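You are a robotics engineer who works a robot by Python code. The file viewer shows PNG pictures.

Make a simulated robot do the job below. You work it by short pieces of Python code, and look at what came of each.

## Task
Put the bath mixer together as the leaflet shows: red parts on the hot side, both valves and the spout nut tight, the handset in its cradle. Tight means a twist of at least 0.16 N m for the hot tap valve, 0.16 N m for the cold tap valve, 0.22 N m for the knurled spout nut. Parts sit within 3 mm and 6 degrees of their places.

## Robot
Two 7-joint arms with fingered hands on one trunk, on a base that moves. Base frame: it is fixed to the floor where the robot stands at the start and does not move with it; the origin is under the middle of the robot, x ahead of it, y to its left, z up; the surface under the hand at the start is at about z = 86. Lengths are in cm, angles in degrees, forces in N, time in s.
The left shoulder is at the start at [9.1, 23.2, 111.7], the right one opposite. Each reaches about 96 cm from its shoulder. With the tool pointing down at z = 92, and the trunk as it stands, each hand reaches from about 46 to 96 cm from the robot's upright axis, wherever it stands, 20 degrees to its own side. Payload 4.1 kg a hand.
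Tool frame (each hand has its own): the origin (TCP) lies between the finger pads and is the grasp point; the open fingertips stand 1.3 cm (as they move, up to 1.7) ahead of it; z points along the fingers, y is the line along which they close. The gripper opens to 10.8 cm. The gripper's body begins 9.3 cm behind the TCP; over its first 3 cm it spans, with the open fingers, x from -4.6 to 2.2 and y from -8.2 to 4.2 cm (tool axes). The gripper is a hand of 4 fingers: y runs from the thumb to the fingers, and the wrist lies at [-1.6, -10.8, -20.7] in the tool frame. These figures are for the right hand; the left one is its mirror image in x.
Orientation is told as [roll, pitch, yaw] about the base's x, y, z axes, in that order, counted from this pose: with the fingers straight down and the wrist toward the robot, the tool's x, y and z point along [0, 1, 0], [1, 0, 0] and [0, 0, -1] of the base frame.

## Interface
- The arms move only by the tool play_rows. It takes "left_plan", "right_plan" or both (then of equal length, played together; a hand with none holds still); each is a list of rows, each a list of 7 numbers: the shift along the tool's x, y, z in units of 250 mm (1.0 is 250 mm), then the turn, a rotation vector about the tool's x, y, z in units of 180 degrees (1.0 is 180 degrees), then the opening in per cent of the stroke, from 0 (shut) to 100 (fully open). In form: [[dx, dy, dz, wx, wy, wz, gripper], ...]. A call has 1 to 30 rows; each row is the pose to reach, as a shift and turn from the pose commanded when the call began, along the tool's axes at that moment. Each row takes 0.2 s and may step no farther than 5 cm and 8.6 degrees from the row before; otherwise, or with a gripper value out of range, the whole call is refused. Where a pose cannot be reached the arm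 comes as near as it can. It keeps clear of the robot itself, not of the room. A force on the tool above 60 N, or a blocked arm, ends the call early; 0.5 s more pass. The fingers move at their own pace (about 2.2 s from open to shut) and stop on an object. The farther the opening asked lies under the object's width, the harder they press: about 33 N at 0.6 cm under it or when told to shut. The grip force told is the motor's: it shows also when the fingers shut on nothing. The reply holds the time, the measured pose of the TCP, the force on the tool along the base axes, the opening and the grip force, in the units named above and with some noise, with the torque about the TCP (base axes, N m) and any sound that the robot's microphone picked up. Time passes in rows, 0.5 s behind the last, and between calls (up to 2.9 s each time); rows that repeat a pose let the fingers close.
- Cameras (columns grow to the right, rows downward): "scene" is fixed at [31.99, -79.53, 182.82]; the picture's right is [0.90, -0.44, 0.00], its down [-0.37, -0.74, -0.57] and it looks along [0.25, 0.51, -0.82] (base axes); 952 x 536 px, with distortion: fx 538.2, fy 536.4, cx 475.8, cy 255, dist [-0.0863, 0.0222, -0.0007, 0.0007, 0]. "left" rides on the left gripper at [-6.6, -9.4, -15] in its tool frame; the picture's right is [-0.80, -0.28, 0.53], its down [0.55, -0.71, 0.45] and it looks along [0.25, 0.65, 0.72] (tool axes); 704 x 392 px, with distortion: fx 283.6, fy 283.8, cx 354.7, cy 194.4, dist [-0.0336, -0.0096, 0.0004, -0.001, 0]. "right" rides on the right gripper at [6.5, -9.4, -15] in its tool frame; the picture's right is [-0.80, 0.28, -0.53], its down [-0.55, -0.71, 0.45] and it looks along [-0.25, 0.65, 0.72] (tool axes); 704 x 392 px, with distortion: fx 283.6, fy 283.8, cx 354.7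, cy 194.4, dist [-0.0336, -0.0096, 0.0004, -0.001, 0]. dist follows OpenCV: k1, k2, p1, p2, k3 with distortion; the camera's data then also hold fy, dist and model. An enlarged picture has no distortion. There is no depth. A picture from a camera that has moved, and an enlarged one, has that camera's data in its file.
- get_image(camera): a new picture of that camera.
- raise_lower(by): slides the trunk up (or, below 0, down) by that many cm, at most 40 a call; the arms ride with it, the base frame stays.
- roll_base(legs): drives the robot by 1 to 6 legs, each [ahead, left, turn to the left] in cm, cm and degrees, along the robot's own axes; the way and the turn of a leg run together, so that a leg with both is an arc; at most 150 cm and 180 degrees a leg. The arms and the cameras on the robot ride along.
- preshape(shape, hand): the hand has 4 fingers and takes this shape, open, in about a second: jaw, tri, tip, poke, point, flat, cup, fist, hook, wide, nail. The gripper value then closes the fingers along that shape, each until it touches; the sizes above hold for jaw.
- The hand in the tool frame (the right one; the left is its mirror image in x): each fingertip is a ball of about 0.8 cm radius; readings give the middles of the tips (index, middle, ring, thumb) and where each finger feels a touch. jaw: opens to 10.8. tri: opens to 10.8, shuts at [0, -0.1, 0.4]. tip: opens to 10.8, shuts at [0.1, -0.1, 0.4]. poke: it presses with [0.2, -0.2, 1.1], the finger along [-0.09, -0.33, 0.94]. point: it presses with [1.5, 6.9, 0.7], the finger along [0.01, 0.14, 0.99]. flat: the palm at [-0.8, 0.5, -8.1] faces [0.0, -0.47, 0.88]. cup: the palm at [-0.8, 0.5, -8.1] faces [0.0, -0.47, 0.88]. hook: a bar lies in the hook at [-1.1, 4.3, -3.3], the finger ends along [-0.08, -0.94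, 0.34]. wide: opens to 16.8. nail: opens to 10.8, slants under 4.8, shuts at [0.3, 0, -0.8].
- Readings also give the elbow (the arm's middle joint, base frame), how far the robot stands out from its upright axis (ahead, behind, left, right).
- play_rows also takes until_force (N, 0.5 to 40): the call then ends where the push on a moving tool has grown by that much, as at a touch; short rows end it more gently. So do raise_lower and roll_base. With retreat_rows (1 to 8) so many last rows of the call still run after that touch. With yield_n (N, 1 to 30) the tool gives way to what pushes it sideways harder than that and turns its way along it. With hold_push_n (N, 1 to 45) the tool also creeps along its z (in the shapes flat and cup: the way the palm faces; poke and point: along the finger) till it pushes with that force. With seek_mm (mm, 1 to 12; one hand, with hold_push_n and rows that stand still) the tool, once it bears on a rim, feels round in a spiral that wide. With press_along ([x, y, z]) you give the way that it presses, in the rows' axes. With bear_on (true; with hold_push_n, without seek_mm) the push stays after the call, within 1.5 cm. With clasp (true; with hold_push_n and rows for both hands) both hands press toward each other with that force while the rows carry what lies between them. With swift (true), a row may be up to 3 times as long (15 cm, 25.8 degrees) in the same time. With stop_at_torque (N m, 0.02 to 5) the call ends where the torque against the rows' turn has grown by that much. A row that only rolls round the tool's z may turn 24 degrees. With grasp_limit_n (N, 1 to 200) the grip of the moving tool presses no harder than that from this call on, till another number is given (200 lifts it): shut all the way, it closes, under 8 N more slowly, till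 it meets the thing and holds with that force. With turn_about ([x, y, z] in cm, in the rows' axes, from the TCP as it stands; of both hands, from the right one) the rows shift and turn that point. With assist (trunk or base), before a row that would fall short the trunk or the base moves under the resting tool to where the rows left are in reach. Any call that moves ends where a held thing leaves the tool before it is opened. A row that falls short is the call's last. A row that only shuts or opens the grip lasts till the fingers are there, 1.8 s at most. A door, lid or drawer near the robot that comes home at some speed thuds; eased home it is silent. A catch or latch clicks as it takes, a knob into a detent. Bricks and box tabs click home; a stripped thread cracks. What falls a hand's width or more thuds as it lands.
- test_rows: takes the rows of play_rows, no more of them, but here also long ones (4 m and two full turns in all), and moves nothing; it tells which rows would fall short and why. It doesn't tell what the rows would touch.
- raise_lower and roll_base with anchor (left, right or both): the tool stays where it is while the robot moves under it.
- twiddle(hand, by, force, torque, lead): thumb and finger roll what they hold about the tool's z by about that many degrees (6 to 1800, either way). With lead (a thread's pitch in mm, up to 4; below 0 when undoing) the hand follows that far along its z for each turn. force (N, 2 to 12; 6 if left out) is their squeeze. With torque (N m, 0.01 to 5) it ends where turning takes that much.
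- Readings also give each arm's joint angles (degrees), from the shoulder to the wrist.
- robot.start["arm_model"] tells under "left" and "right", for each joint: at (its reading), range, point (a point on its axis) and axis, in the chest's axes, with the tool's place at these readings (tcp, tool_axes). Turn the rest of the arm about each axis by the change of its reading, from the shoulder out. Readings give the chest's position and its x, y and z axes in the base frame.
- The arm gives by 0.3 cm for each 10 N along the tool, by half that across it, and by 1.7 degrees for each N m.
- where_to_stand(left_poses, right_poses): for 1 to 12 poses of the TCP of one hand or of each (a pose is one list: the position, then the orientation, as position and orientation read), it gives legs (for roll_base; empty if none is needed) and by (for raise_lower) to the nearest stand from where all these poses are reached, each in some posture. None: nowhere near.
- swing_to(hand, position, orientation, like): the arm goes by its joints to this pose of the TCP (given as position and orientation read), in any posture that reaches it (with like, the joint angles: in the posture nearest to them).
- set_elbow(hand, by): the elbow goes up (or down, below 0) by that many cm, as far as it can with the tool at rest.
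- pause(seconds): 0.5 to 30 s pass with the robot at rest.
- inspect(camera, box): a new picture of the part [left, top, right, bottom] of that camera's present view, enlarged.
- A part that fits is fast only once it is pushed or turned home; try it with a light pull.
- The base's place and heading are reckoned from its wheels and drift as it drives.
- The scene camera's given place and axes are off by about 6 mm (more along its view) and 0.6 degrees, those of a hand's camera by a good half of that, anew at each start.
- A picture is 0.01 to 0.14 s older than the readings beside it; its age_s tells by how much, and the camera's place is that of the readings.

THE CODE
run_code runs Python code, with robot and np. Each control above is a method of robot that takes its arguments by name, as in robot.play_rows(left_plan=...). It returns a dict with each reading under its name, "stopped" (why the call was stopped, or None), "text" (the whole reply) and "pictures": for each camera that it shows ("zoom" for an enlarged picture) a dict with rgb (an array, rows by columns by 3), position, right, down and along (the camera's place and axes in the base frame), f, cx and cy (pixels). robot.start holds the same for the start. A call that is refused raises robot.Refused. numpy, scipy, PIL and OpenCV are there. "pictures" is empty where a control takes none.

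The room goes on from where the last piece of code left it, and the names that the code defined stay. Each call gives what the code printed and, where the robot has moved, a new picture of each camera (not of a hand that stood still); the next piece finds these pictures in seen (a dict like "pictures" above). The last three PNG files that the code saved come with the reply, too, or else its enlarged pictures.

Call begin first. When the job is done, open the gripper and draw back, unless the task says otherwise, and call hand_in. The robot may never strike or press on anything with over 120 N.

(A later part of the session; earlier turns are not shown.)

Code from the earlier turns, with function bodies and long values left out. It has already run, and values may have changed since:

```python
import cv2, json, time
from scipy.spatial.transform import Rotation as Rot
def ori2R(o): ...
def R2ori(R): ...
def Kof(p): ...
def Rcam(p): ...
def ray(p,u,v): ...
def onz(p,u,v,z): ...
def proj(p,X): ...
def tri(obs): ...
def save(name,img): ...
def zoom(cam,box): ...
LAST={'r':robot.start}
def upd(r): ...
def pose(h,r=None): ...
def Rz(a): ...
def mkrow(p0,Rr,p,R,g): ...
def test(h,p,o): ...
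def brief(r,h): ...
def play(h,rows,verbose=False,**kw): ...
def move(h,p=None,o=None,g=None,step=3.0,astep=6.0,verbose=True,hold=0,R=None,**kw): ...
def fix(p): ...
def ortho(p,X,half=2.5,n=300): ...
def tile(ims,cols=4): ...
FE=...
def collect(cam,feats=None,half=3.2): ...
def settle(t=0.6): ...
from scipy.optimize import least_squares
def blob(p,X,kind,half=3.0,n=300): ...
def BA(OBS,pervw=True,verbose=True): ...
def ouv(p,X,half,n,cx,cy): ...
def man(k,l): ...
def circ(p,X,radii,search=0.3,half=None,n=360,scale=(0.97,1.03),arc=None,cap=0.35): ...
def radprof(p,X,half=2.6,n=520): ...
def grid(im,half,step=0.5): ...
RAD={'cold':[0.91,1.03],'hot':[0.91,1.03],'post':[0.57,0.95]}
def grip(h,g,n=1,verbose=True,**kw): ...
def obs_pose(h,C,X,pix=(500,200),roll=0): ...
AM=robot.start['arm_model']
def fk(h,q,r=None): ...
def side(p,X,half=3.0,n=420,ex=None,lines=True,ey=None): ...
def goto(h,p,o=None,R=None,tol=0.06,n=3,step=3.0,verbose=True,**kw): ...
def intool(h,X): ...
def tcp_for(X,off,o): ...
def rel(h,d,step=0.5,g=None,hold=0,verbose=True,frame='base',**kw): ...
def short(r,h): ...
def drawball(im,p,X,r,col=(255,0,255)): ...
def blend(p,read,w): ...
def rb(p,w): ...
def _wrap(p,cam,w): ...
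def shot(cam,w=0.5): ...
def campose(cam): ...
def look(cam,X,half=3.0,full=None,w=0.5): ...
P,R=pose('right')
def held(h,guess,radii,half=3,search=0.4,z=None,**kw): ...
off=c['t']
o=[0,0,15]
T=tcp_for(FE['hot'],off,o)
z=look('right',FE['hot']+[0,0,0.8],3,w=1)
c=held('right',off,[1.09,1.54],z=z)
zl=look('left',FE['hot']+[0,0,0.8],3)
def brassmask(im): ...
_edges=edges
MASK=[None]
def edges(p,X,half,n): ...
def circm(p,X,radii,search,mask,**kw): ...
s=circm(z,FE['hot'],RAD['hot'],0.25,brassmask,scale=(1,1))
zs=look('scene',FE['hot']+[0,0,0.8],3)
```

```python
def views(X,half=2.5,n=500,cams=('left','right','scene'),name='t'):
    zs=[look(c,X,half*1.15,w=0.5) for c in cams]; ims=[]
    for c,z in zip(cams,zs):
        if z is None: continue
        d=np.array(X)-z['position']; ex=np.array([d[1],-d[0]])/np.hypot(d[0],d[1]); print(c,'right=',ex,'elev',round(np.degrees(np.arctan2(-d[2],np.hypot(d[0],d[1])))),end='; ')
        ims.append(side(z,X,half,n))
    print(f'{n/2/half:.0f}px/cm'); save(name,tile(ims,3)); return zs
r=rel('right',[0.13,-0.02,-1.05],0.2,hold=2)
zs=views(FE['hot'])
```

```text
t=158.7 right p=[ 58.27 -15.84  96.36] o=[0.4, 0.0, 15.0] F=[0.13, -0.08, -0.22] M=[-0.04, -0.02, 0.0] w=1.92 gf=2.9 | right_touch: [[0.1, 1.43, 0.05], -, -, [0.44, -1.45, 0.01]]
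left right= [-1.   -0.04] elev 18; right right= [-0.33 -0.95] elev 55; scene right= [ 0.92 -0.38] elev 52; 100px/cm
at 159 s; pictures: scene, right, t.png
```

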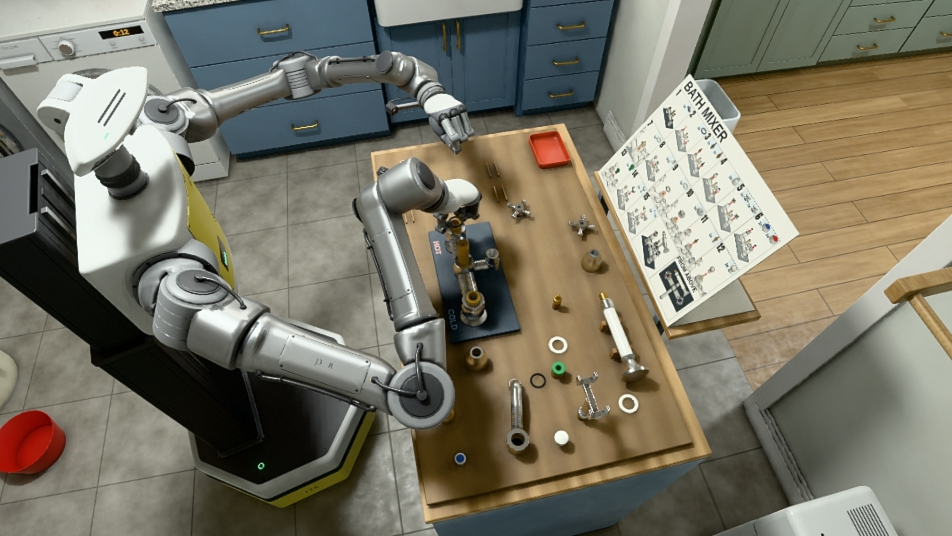

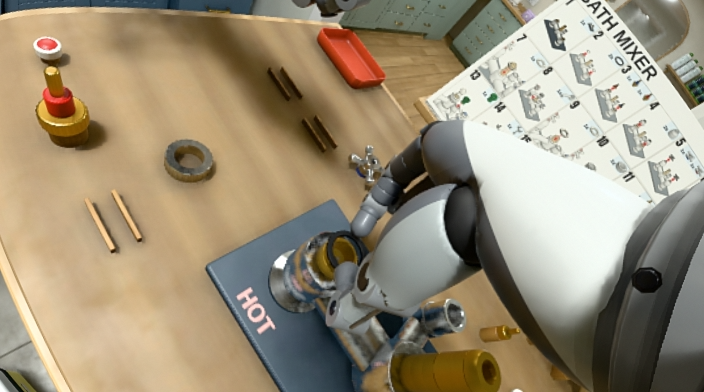

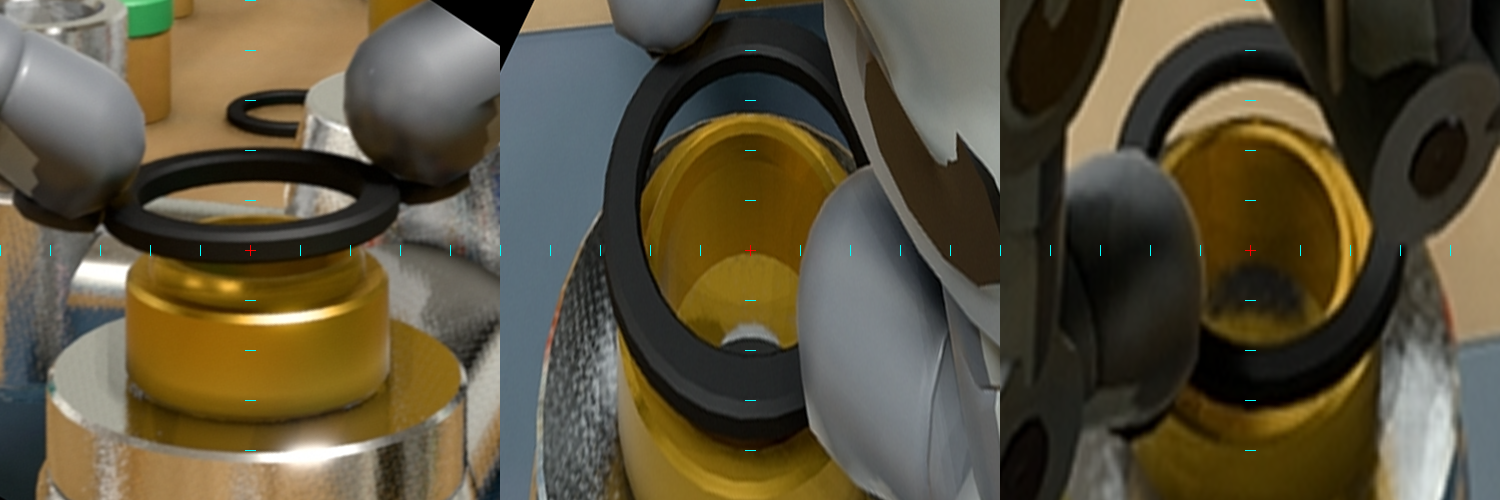

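```python
r=rel('right',[-0.05,0.06,-0.15],0.1,hold=1)
r=rel('right',[0,0,-0.45],0.05,until_force=1.5)
zs=views(FE['hot'])
```

```text
t=159.8 right p=[ 58.21 -15.76  96.3 ] o=[0.4, 0.0, 15.0] F=[-1.0, -0.7, 0.1] M=[0.02, 0.0, -0.01] w=1.94 gf=2.4 | right_touch: [[0.14, 1.5, 0.0], -, -, [0.39, -1.41, -0.02]]
t=162.2 right p=[ 58.28 -15.77  95.9 ] o=[0.4, 0.0, 15.0] F=[-0.2, -0.3, 1.1] M=[0.01, 0.03, 0.01] w=1.91 gf=2.5 STOP:stopped in row 9 (right hand): the force on the tool changed by as much as was asked; the commanded pose now lies on the row's line, as far along as the tool got | stopped in row 9 (right hand): the force on the tool changed by as much as was asked; the commanded pose now lies on the row's line, as far along as the tool got | right_touch: [[0.02, 1.47, 0.0], -, -, [0.49, -1.45, -0.04]]
left right= [-1.   -0.04] elev 18; right right= [-0.33 -0.94] elev 54; scene right= [ 0.92 -0.38] elev 52; 100px/cm
at 162 s; pictures: scene, right, t.png
```

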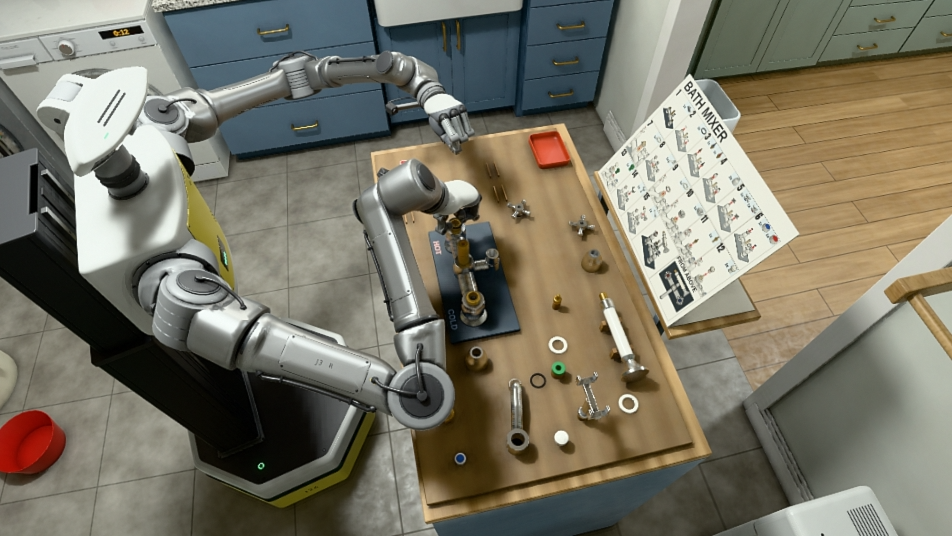

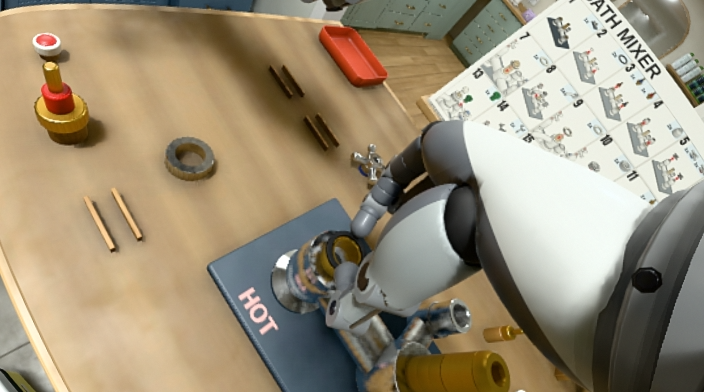

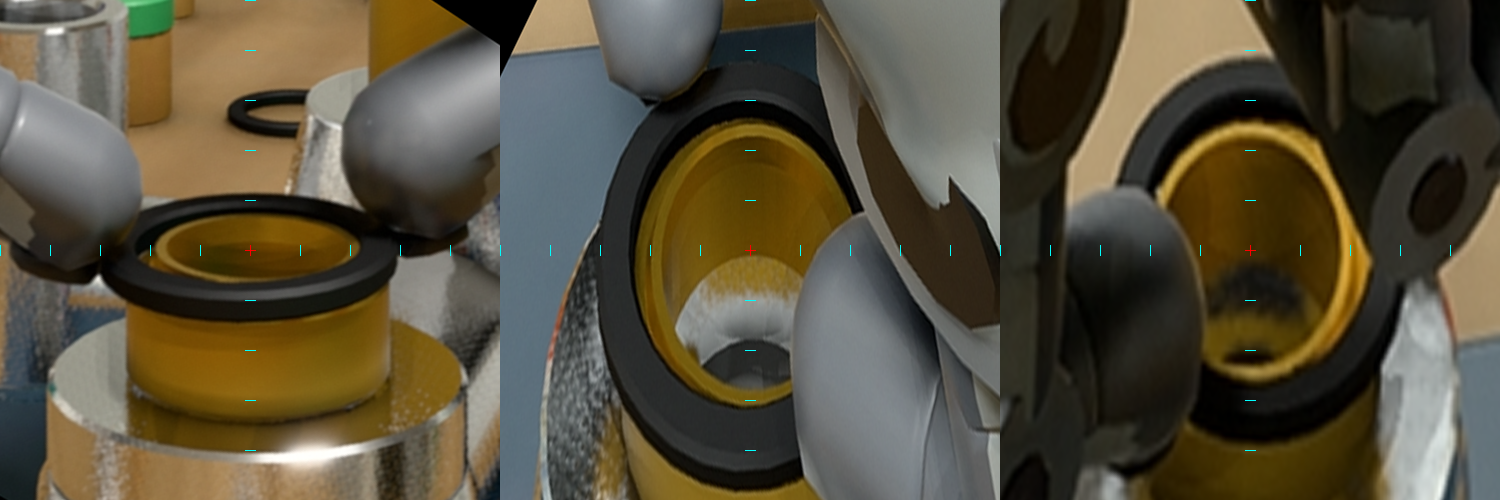

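```python
r=rel('right',[-0.08,0.0,-0.02],0.05,hold=1)
r=rel('right',[0,0,-0.15],0.03,until_force=1.5)
r=grip('right',28,4,verbose=False); print(short(r,'right'))
r=grip('right',36,3,verbose=False)
r=rel('right',[0,0,3],0.5)
zs=views(FE['hot'])
```

```text
t=163.3 right p=[ 58.29 -15.77  95.9 ] o=[0.4, 0.0, 15.0] F=[-1.2, -0.6, -0.3] M=[0.03, -0.02, 0.02] w=1.93 gf=3.1 | right_touch: [[0.09, 1.52, 0.0], -, -, [0.37, -1.53, 0.01]]
t=164.5 right p=[ 58.26 -15.75  95.89] o=[0.4, 0.0, 15.0] F=[-0.5, -1.0, -0.7] M=[-0.01, 0.0, -0.02] w=2.01 gf=3.2 STOP:stopped in row 3 (right hand): the force on the tool changed by as much as was asked; the commanded pose now lies on the row's line, as far along as the tool got | stopped in row 3 (right hand): the force on the tool changed by as much as was asked; the commanded pose now lies on the row's line, as far along as the tool got | right_touch: [[0.06, 1.48, -0.04], -, -, [0.35, -1.47, 0.05]]
t=166.2 right p=[ 58.28 -15.74  95.89] o=[0.4, 0.0, 15.0] F=[-0.11, -0.11, -0.03] M=[0.04, 0.03, 0.0] w=2.99 gf=0.1
t=168.9 right p=[ 58.28 -15.73  98.93] o=[0.4, 0.0, 15.0] F=[-0.3, -0.3, -0.5] M=[0.0, 0.0, 0.02] w=3.83 gf=0.1
left right= [-1.   -0.04] elev 18; right right= [-0.33 -0.94] elev 59; scene right= [ 0.92 -0.38] elev 52; 100px/cm
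at 169 s; pictures: scene, right, t.png
```

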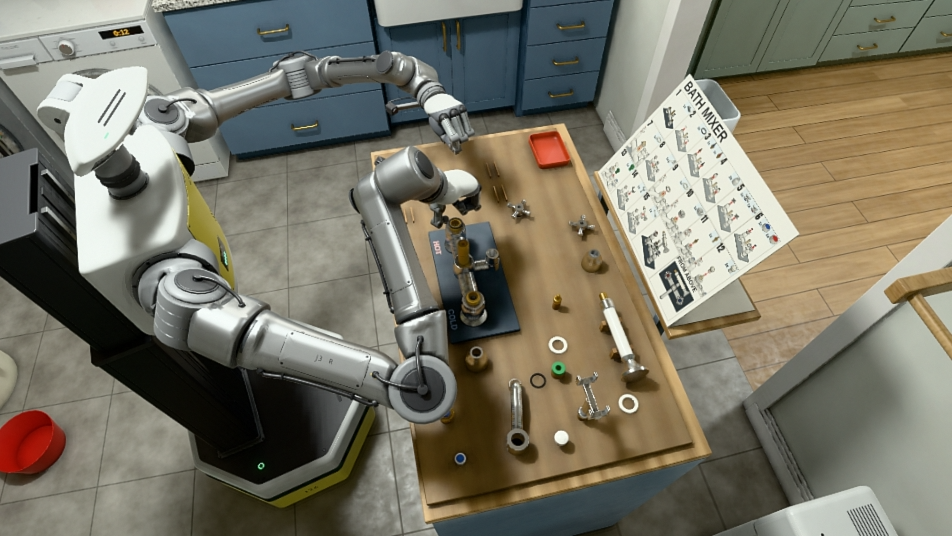

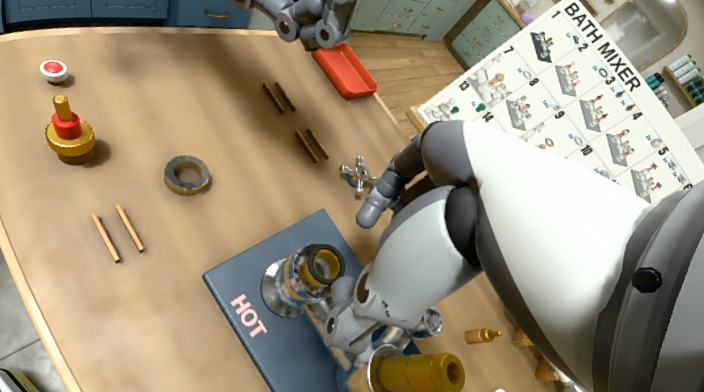

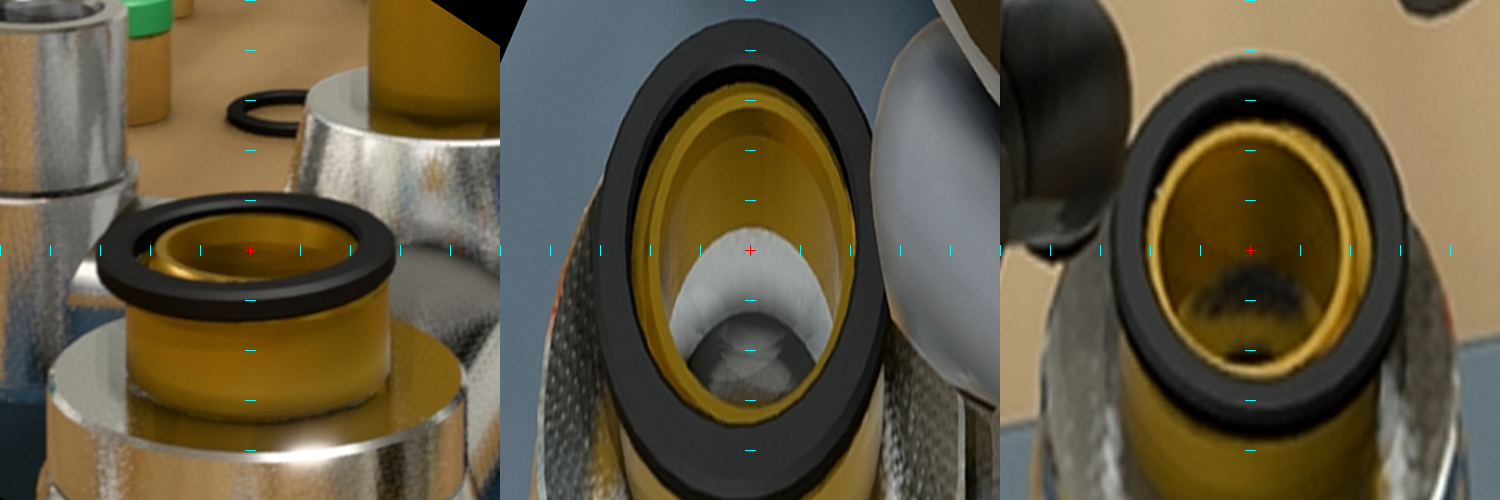

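```python
r=rel('right',[0,0,8],2,verbose=False)
r=move('right',[52,-66,105],[0,0,20],verbose=False); settle()
G={'cradle':[63,-59.7,93],'spout':[51.5,-54.5,89.5],'knob':[56.6,-62,89],'hs':[76,-49,90],'shroud2':[50.2,-42,89]}
HF={'cradle':7,'spout':8,'knob':3,'hs':11,'shroud2':4}
SV={k:[] for k in G}
def survey(keys,cam='right'):
    for k in keys:
        z=look(cam,G[k],HF[k])
        if z is not None: SV.setdefault(k,[]).append(z)
survey(['cradle','spout','knob','hs'])
r=move('right',[46,-56,105],[0,0,-15],verbose=False); settle(); survey(G)
r=move('right',[62,-60,106],[0,0,-60],verbose=False); settle(); survey(['cradle','spout','knob','hs'])
print(LAST['r']['right_joint angles'])
save('a',tile([z['rgb'] for z in SV['cradle']],2)); save('b',tile([z['rgb'] for z in SV['spout']],2))
```

```text
[-38.6, 138.6, 24.3, 93.9, 91.3, -60.3, 89.3]
at 180 s; pictures: scene, right, a.png, b.png
```

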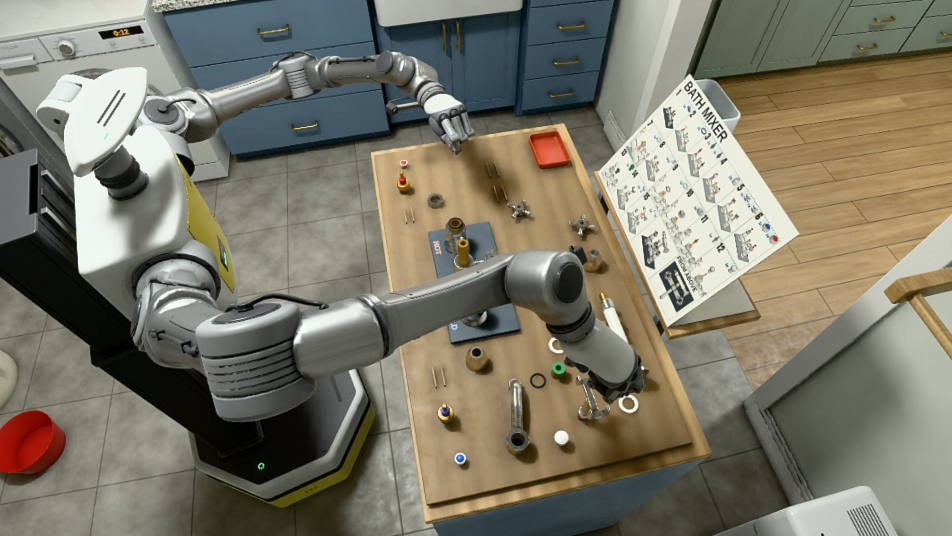

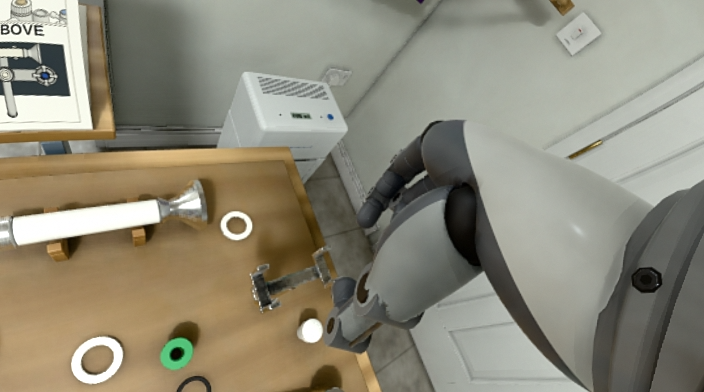

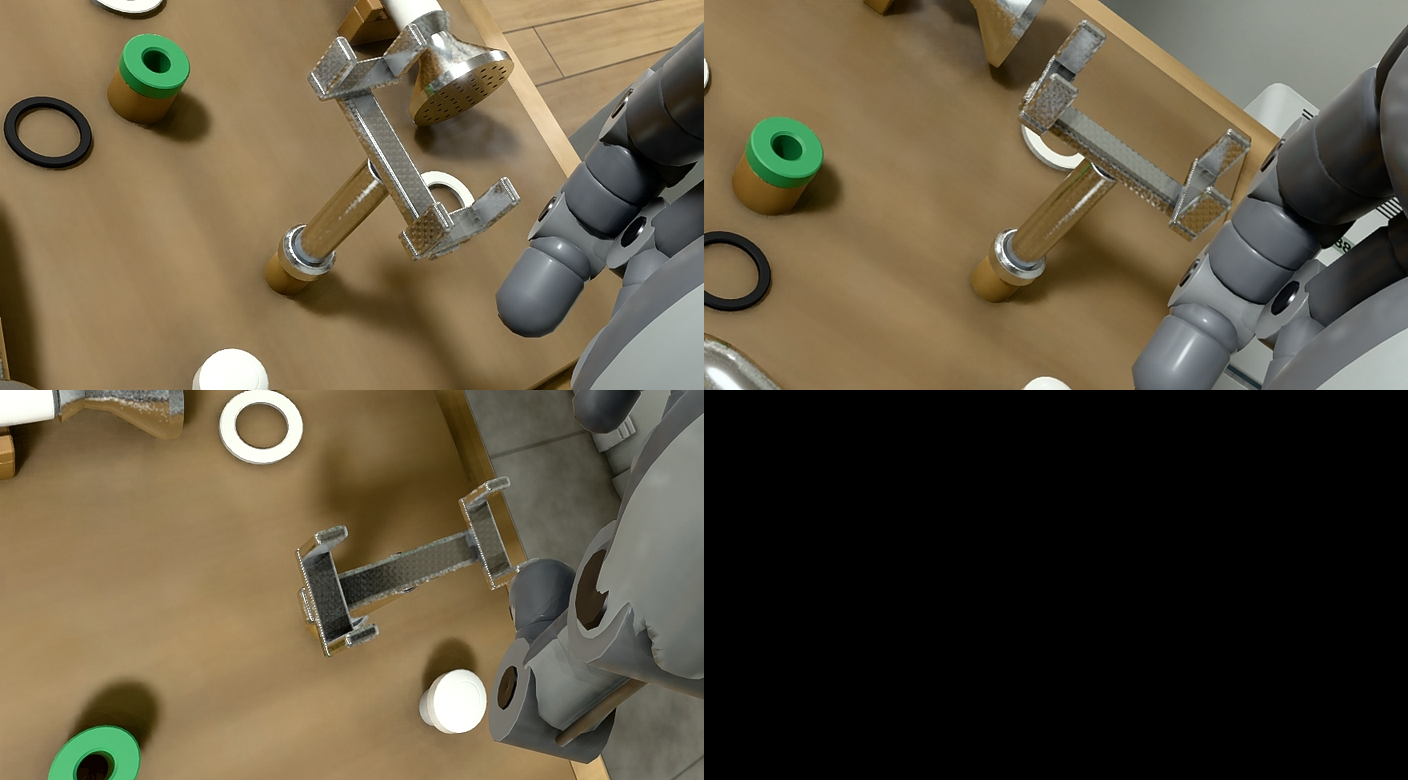

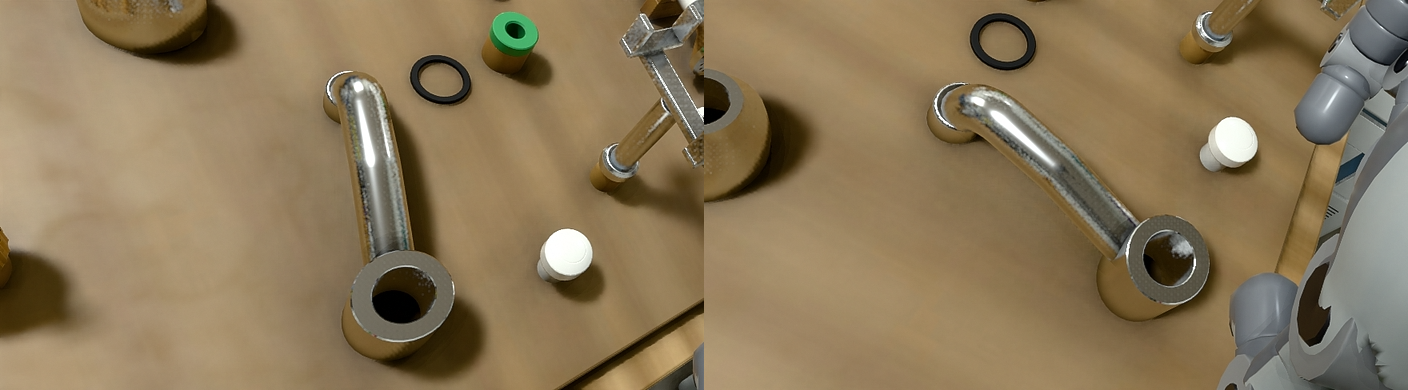

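```python
c=SV['cradle'];s=SV['spout']
print('A',tri([(c[0],347,48),(c[1],363,82),(c[2],366,244)]));print('B',tri([(c[0],417,33),(c[1],389,29),(c[2],331,145)]))
print('C',tri([(c[0],443,214),(c[1],515,197)]));print('D',tri([(c[0],511,188),(c[1],535,138),(c[2],494,95)]))
print('hub',tri([(s[0],403,296),(s[1],464,259)]));print('knob',tri([(s[0],568,252),(s[1],530,140),(c[2],459,310)]));print('tip',tri([(s[0],345,90),(s[1],251,105)]))
print('crbase',tri([(c[0],311,247),(c[1],320,252)]))
for y in (50,60,70,-70): print(y,test('right',[58.74,-50.45,87.3],[0,0,y]))
```

```text
A (array([ 61.56, -56.68,  99.24]), [0.07, 0.08, 0.03])
B (array([ 64.5 , -57.35,  99.13]), [0.04, 0.07, 0.05])
C (array([ 60.02, -62.41,  99.24]), [0.03, 0.03])
D (array([ 63.07, -63.15,  99.08]), [0.01, 0.11, 0.12])
hub (array([ 49.28, -59.14,  90.78]), [0.06, 0.06])
knob (array([ 56.4 , -61.99,  89.66]), [0.02, 0.03, 0.02])
tip (array([ 53.93, -49.37,  88.77]), [0.15, 0.15])
crbase (array([ 62.07, -59.96,  90.24]), [0.03, 0.03])
50 right hand would fall short: row 1 (row 1: joint 1, 5 at its end (1 is at the shoulder); short by 0.6 cm and 3.0 degrees; another posture of the arm r
60 right hand would fall short: row 1 (row 1: joint 1, 5 at its end (1 is at the shoulder); short by 2.1 cm and 12.0 degrees; another posture of the arm 
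70 right hand would fall short: row 1 (row 1: joint 1, 5 at its end (1 is at the shoulder); short by 3.1 cm and 19.0 degrees; another posture of the arm 
-70 every row is in reach
at 180 s; pictures: scene
```

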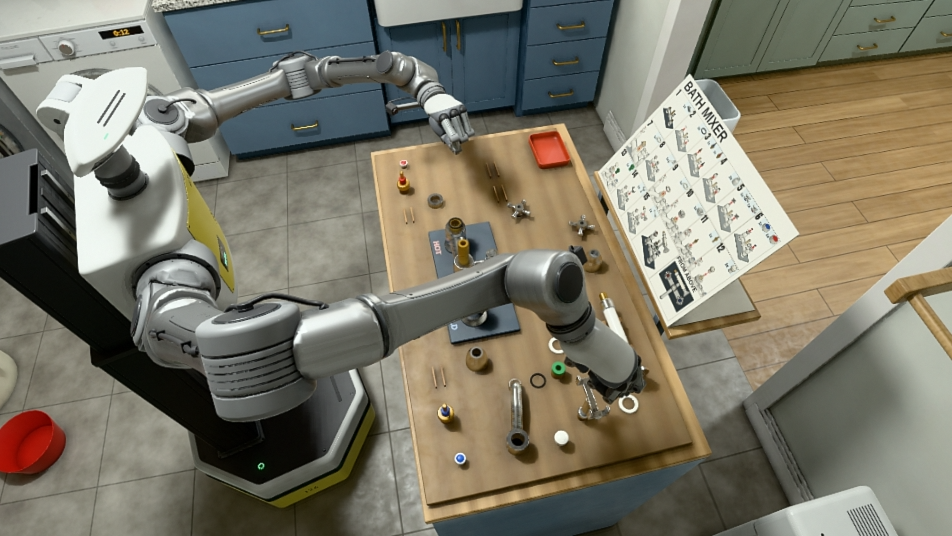

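```python
o=[0,0,-100]
print(test('right',[58.74,-50.45,87.3],o))
grip('right',31,3,verbose=False)
r=goto('right',tcp_for(FE['o2'],[0.2,0.03,16],o),o,n=0); print(r['right_joint angles'],r['right_elbow'])
r=goto('right',tcp_for(FE['o2'],[0.2,0.03,9],o),o,n=1,step=1); print(r['right_joint angles'],r['right_elbow'])
save('a',look('scene',[60,-54,96],8)['rgb'])
```

```text
right hand would fall short: row 1 (row 1: joint 1, 2 at its end (1 is at the shoulder); short by 2.2 cm and 4.0 degrees; another posture of the arm r
t=183.4 right p=[ 58.44 -50.52 103.28] o=[-0.2, 0.1, -100.0] F=[0.8, 0.4, -0.2] M=[-0.02, 0.01, -0.01] w=3.23 gf=0.0
[-48.6, 145.4, 41.4, 98.3, 99.9, -89.7, 133.6] [25.69, -46.84, 133.45]
t=186.8 right p=[ 58.58 -50.39  96.2 ] o=[0.2, -0.1, -100.0] F=[0.6, 0.3, 0.4] M=[0.0, 0.03, 0.0] w=3.23 gf=0.2
[-55.8, 146.4, 40.9, 101.3, 96.0, -83.1, 140.0] [27.9, -46.97, 131.27]
at 187 s; pictures: scene, right, a.png
```

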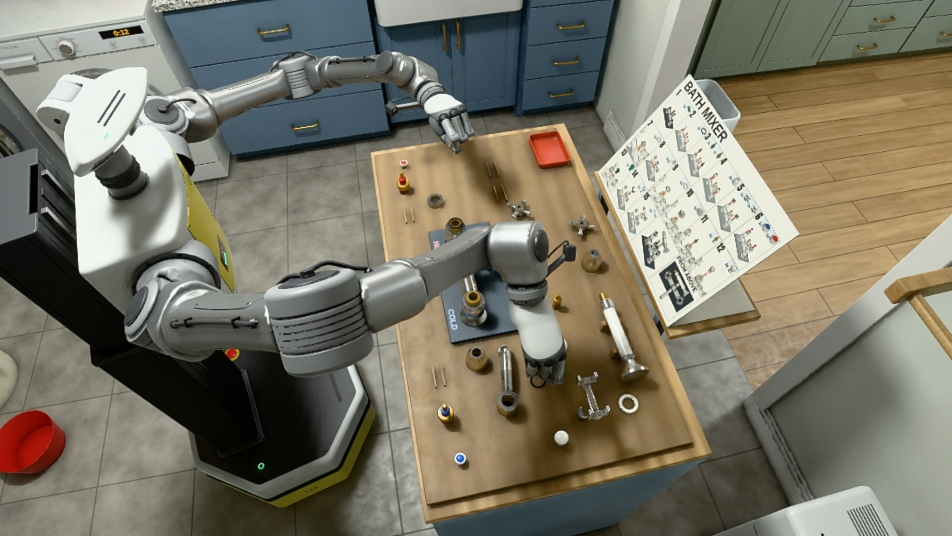

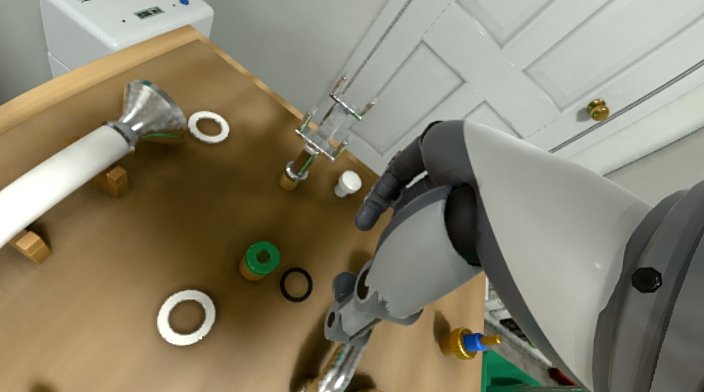

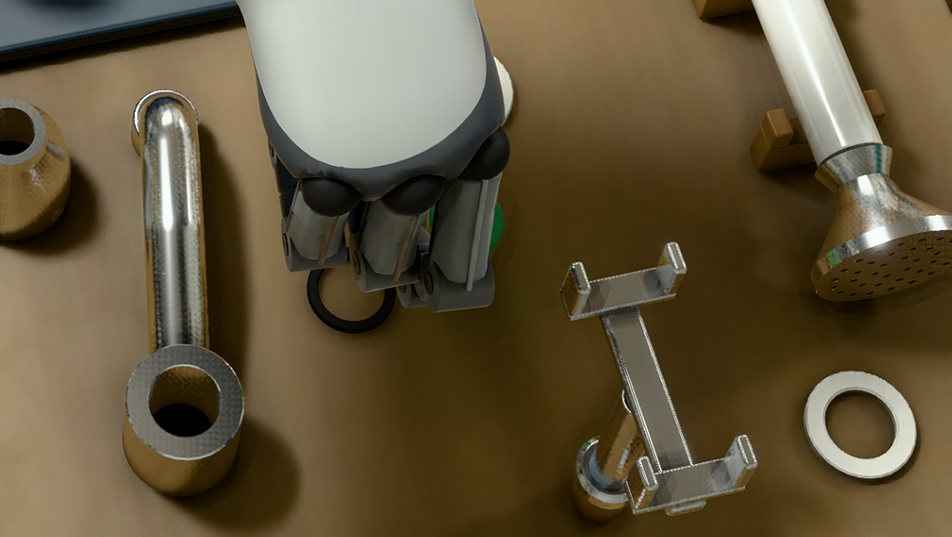

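```python
r=rel('right',[0,0,18],2); 
r=robot.swing_to(hand='right',position=[56,-48,114],orientation=[0,0,-100],like=[45,80,-20,110,80,-70,130]); LAST['r']=r
print(short(r,'right'),r['right_joint angles'],r['right_elbow'])
print(test('right',[58.74,-50.45,87.3],[0,0,-100]))
zz=look('right',[53,-48,89],8); zs_=look('scene',[53,-48,89],9)
save('a',zz['rgb']); save('b',zs_['rgb'])
```

```text
t=189.1 right p=[ 58.58 -50.26 114.32] o=[0.2, 0.0, -99.9] F=[1.0, -0.3, -0.2] M=[0.01, 0.01, -0.03] w=3.23 gf=0.0
t=190.0 right p=[ 55.96 -47.97 113.91] o=[-0.2, -0.1, -100.0] F=[-0.2, -0.2, 0.2] M=[-0.02, 0.01, 0.03] w=3.23 gf=0.0 [-36.2, 145.6, 41.6, 96.9, 106.0, -100.3, 128.7] [22.44, -45.27, 137.29]
right hand would fall short: row 1 (row 1: joint 1, 2 at its end (1 is at the shoulder); short by 3.0 cm and 0.0 degrees; another posture of the arm r
at 190 s; pictures: scene, right, a.png, b.png
```

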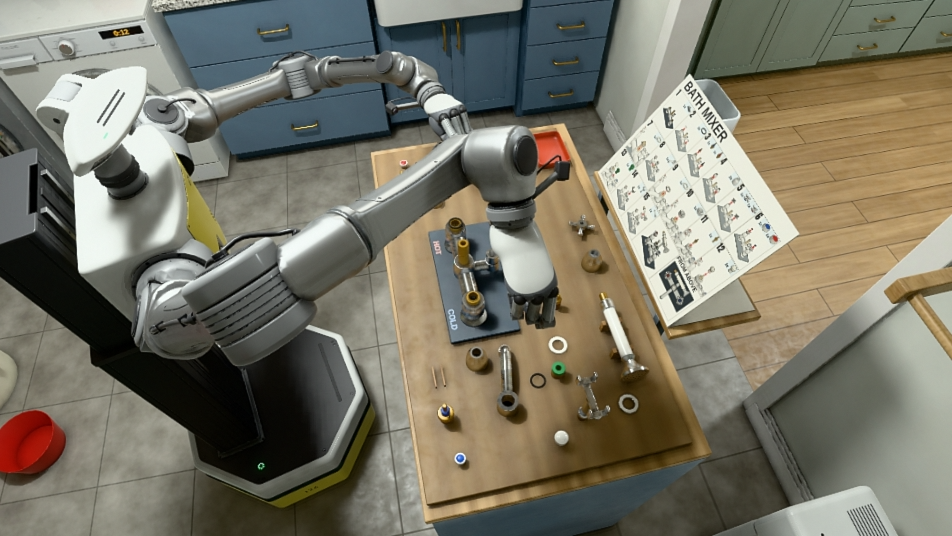

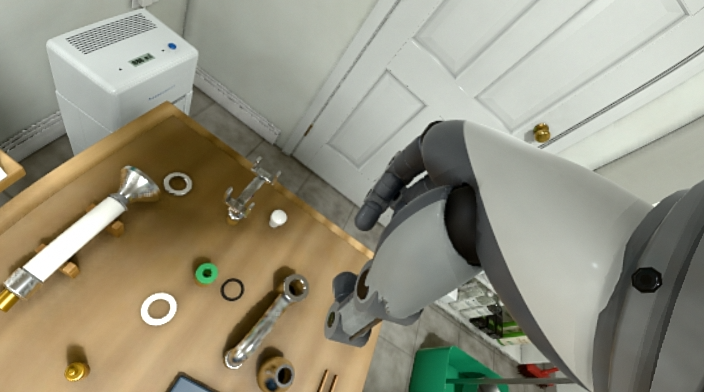

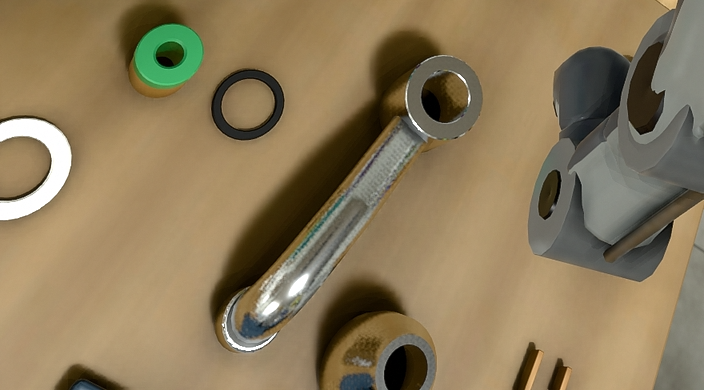

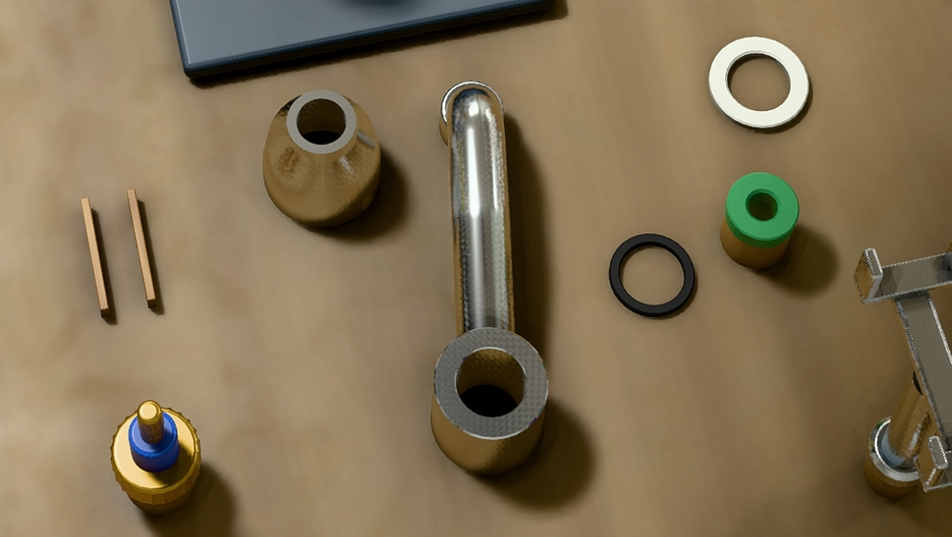

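```python
print('hub',tri([(zz,443,97),(zs_,490,383)]),'tip',tri([(zz,249,318),(zs_,472,113)]),'shroud',tri([(zz,408,372),(zs_,322,121)]))
def ik_all(h,p,o,dz=0,n=40,seed=0,show=True):
    rng=np.random.default_rng(seed); lim=np.array(AM[h]['range']); Rt=ori2R(o); p=np.array(p,float)-[0,0,dz]; out=[]
    def f(q):
        P,R,_=fk(h,q); return np.concatenate([(P-p),20*Rot.from_matrix(Rt.T@R).as_rotvec()])
    for i in range(n):
        q0=rng.uniform(lim[:,0]+5,lim[:,1]-5); s=least_squares(f,q0,bounds=(lim[:,0],lim[:,1]),max_nfev=60)
        if s.cost<1e-3:
            q=s.x; m=np.minimum(q-lim[:,0],lim[:,1]-q).min(); out.append((m,q,fk(h,q)[2][3]+[0,0,dz]))
    out.sort(key=lambda t:-t[0])
    if show:
        for m,q,e in out[:6]: print(round(m),q.round(0),'elbow',e.round(0))
    return out
for y in (-100,-85):
    print(y); ik_all('right',[58.7,-50.45,87.3],[0,0,y],n=30)
print(robot.test_rows(right_plan=[mkrow(*pose('right'),[58.74,-50.45,87.3],ori2R([0,0,-100]),31)])['text'])
```

```text
hub (array([ 51.12, -52.29,  90.64]), [0.02, 0.02]) tip (array([ 55.71, -42.63,  88.39]), [0.0, 0.0]) shroud (array([ 50.07, -41.83,  91.71]), [0.07, 0.07])
-100
19 [ 106.   -4.  124.  108.   69.   42. -152.] elbow [ 45. -10. 118.]
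16 [ 80.  79. -92. 108.  73. -99. 147.] elbow [ 30. -55. 118.]
14 [ 69.  -9.  73.  85. -86. -83.  45.] elbow [ 43. -13.  96.]
12 [  73.   77.  -75.   86. -114.  103.  -57.] elbow [ 30. -55. 115.]
11 [  53.    0.   43.   85.  -66. -104.   49.] elbow [ 40. -21.  88.]
8 [ 117.    8.  139.  104.   43.   29. -135.] elbow [ 44. -15. 126.]
-85
27 [  86.   81.  -95.   91. -111.   88.  -64.] elbow [ 29. -55. 120.]
15 [ 62.  -8.  62.  91. -72. -86.  29.] elbow [ 41. -15.  92.]
14 [  63.   79.  -61.   92. -121.  101.  -70.] elbow [ 28. -57. 113.]
13 [  50.    0.   41.   92.  -58. -102.   36.] elbow [ 39. -21.  87.]
12 [ 107.   -2.  135.   92. -123.  -34.   36.] elbow [ 45. -10. 118.]
8 [  46.    4.   34.   92.  -52. -107.   39.] elbow [ 38. -24.  85.]
right hand would fall short: row 1 (row 1: joint 1, 2 at its end (1 is at the shoulder); short by 3.0 cm and 0.0 degrees; another posture of the arm reaches the last pose; with assist the robot looks for a place from which the rows are in reach)
right fingertips at the last pose, as now bent (base frame): [[58.6, -52.8, 88.1], [58.0, -49.9, 92.5], [56.3, -49.2, 93.4], [59.2, -48.0, 88.3]]
at 190 s; pictures: scene
```

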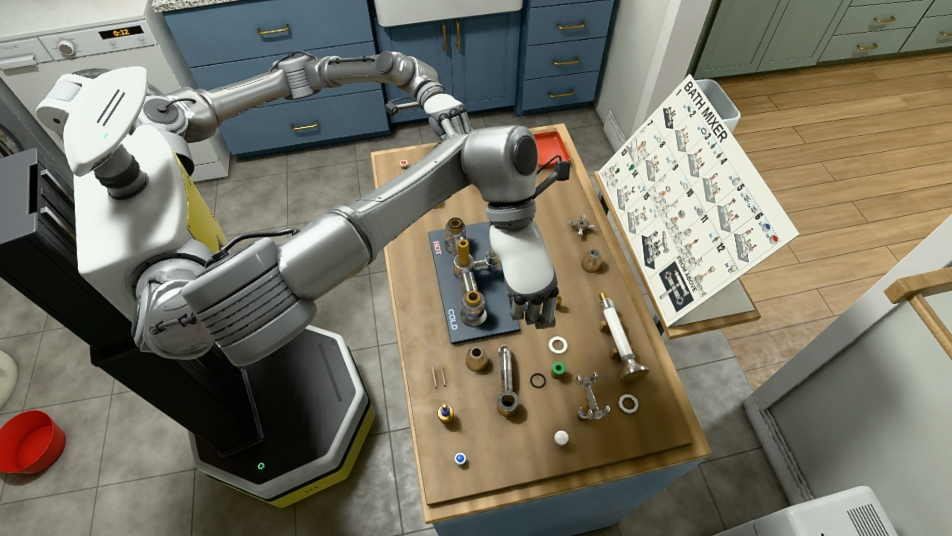

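```python
def ik_near(h,p,o,q0,wt=0.02):
    lim=np.array(AM[h]['range']); Rt=ori2R(o); q0=np.clip(np.array(q0,float),lim[:,0]+.5,lim[:,1]-.5)
    def f(q):
        P,R,_=fk(h,q); return np.concatenate([(P-p),20*Rot.from_matrix(Rt.T@R).as_rotvec(),wt*0.1*(q-q0)])
    s=least_squares(f,q0,bounds=(lim[:,0],lim[:,1])); q=s.x
    return q.round(0),round(float(np.linalg.norm(s.fun[:6])),2),round(float(np.minimum(q-lim[:,0],lim[:,1]-q).min())),fk(h,q)[2][3].round(0)
for p,y in [([58,-50,108],-100),([58,-50,108],-70),([58,-50,104],-100),([62,-50,108],-70)]:
    print(p,y,ik_near('right',p,[0,0,y],[95,80,-92,108,73,-99,147]))
```

```text
[58, -50, 108] -100 (array([ 103.,   83.,  -92.,  105.,   86., -115.,  135.]), 0.0, 0, array([ 27., -54., 126.]))
[58, -50, 108] -70 (array([ 101.,   91.,  -90.,  115.,   76., -101.,  110.]), 0.0, 14, array([ 23., -56., 126.]))
[58, -50, 104] -100 (array([  99.,   83.,  -92.,  108.,   84., -112.,  138.]), 0.0, 3, array([ 27., -54., 125.]))
[62, -50, 108] -70 (array([101.,  86., -91., 107.,  75., -99., 107.]), 0.0, 16, array([ 26., -55., 126.]))
at 190 s; pictures: none, as the robot has not moved
```

```python
r=robot.swing_to(hand='right',position=[58,-50,110],orientation=[0,0,-70],like=[102,91,-90,115,76,-103,110]); LAST['r']=r
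print(short(r,'right'),r['right_joint angles'],r['right_elbow'])
o=[0,0,-100]
r=goto('right',tcp_for(FE['o2'],[0.2,0.03,16],o),o,n=0); print(r['right_joint angles'],r['right_elbow'])
print(test('right',[58.74,-50.45,87.3],o))
```

```text
t=194.6 right p=[ 57.91 -49.94 109.99] o=[0.1, 0.1, -70.1] F=[-0.6, 0.3, -0.1] M=[-0.02, 0.03, 0.0] w=3.23 gf=0.1 [99.1, 91.1, -83.4, 114.3, 76.5, -104.5, 108.3] [22.59, -56.49, 125.45]
t=196.3 right p=[ 58.61 -50.48 103.15] o=[-0.3, 0.0, -100.0] F=[0.9, -0.4, 0.6] M=[0.02, -0.03, 0.03] w=3.23 gf=0.0
[100.3, 82.9, -94.8, 107.1, 84.4, -110.3, 138.1] [27.47, -54.14, 125.55]
every row is in reach
at 196 s; pictures: scene, right
```

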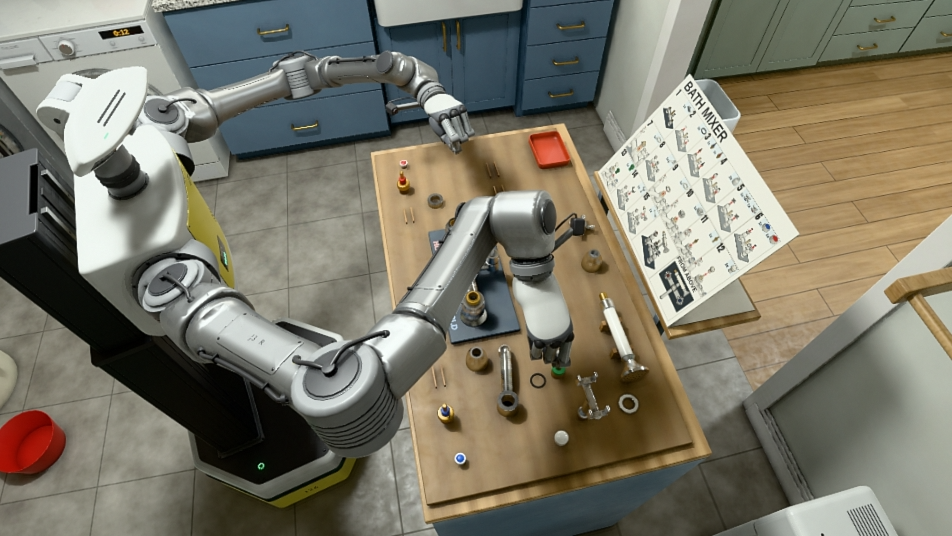

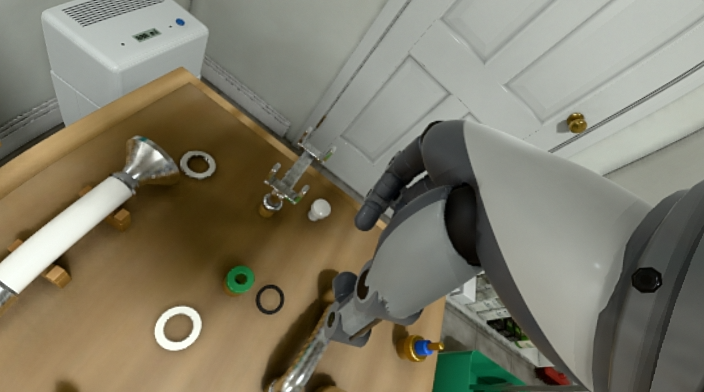

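```python
r=goto('right',tcp_for(FE['o2'],[0.2,0.03,7],o),o,n=1,step=1,until_force=3)
save('a',look('scene',[60,-54,95],8)['rgb'])
r=move('right',tcp_for(FE['o2'],[0.2,0.03,1.5],o),o,step=0.5,until_force=2.5,hold=2)
z=look('right',FE['o2'],3,w=1); c=circ(z,FE['o2'],[1.09,1.54]); print(c['X'],c['s'],intool('right',c['X']))
save('b',look('scene',[60,-54,93],8)['rgb']); save('t',tile([z['rgb'],c['im']],2))
```

```text
t=202.1 right p=[ 58.31 -50.38  94.22] o=[0.1, 0.0, -100.0] F=[0.0, 1.0, -1.0] M=[0.0, -0.03, -0.06] w=3.23 gf=0.1
t=205.2 right p=[ 58.53 -50.44  88.8 ] o=[0.1, 0.0, -100.1] F=[-0.44, 0.37, -0.44] M=[-0.01, 0.03, 0.02] w=3.23 gf=0.0 | right joints allow a turn about the tool's z of: [40.0, -110.0]
[ 58.52 -50.3   87.27] 0.996 [-0.03 -0.14  1.53]
at 205 s; pictures: scene, right, a.png, b.png, t.png
```

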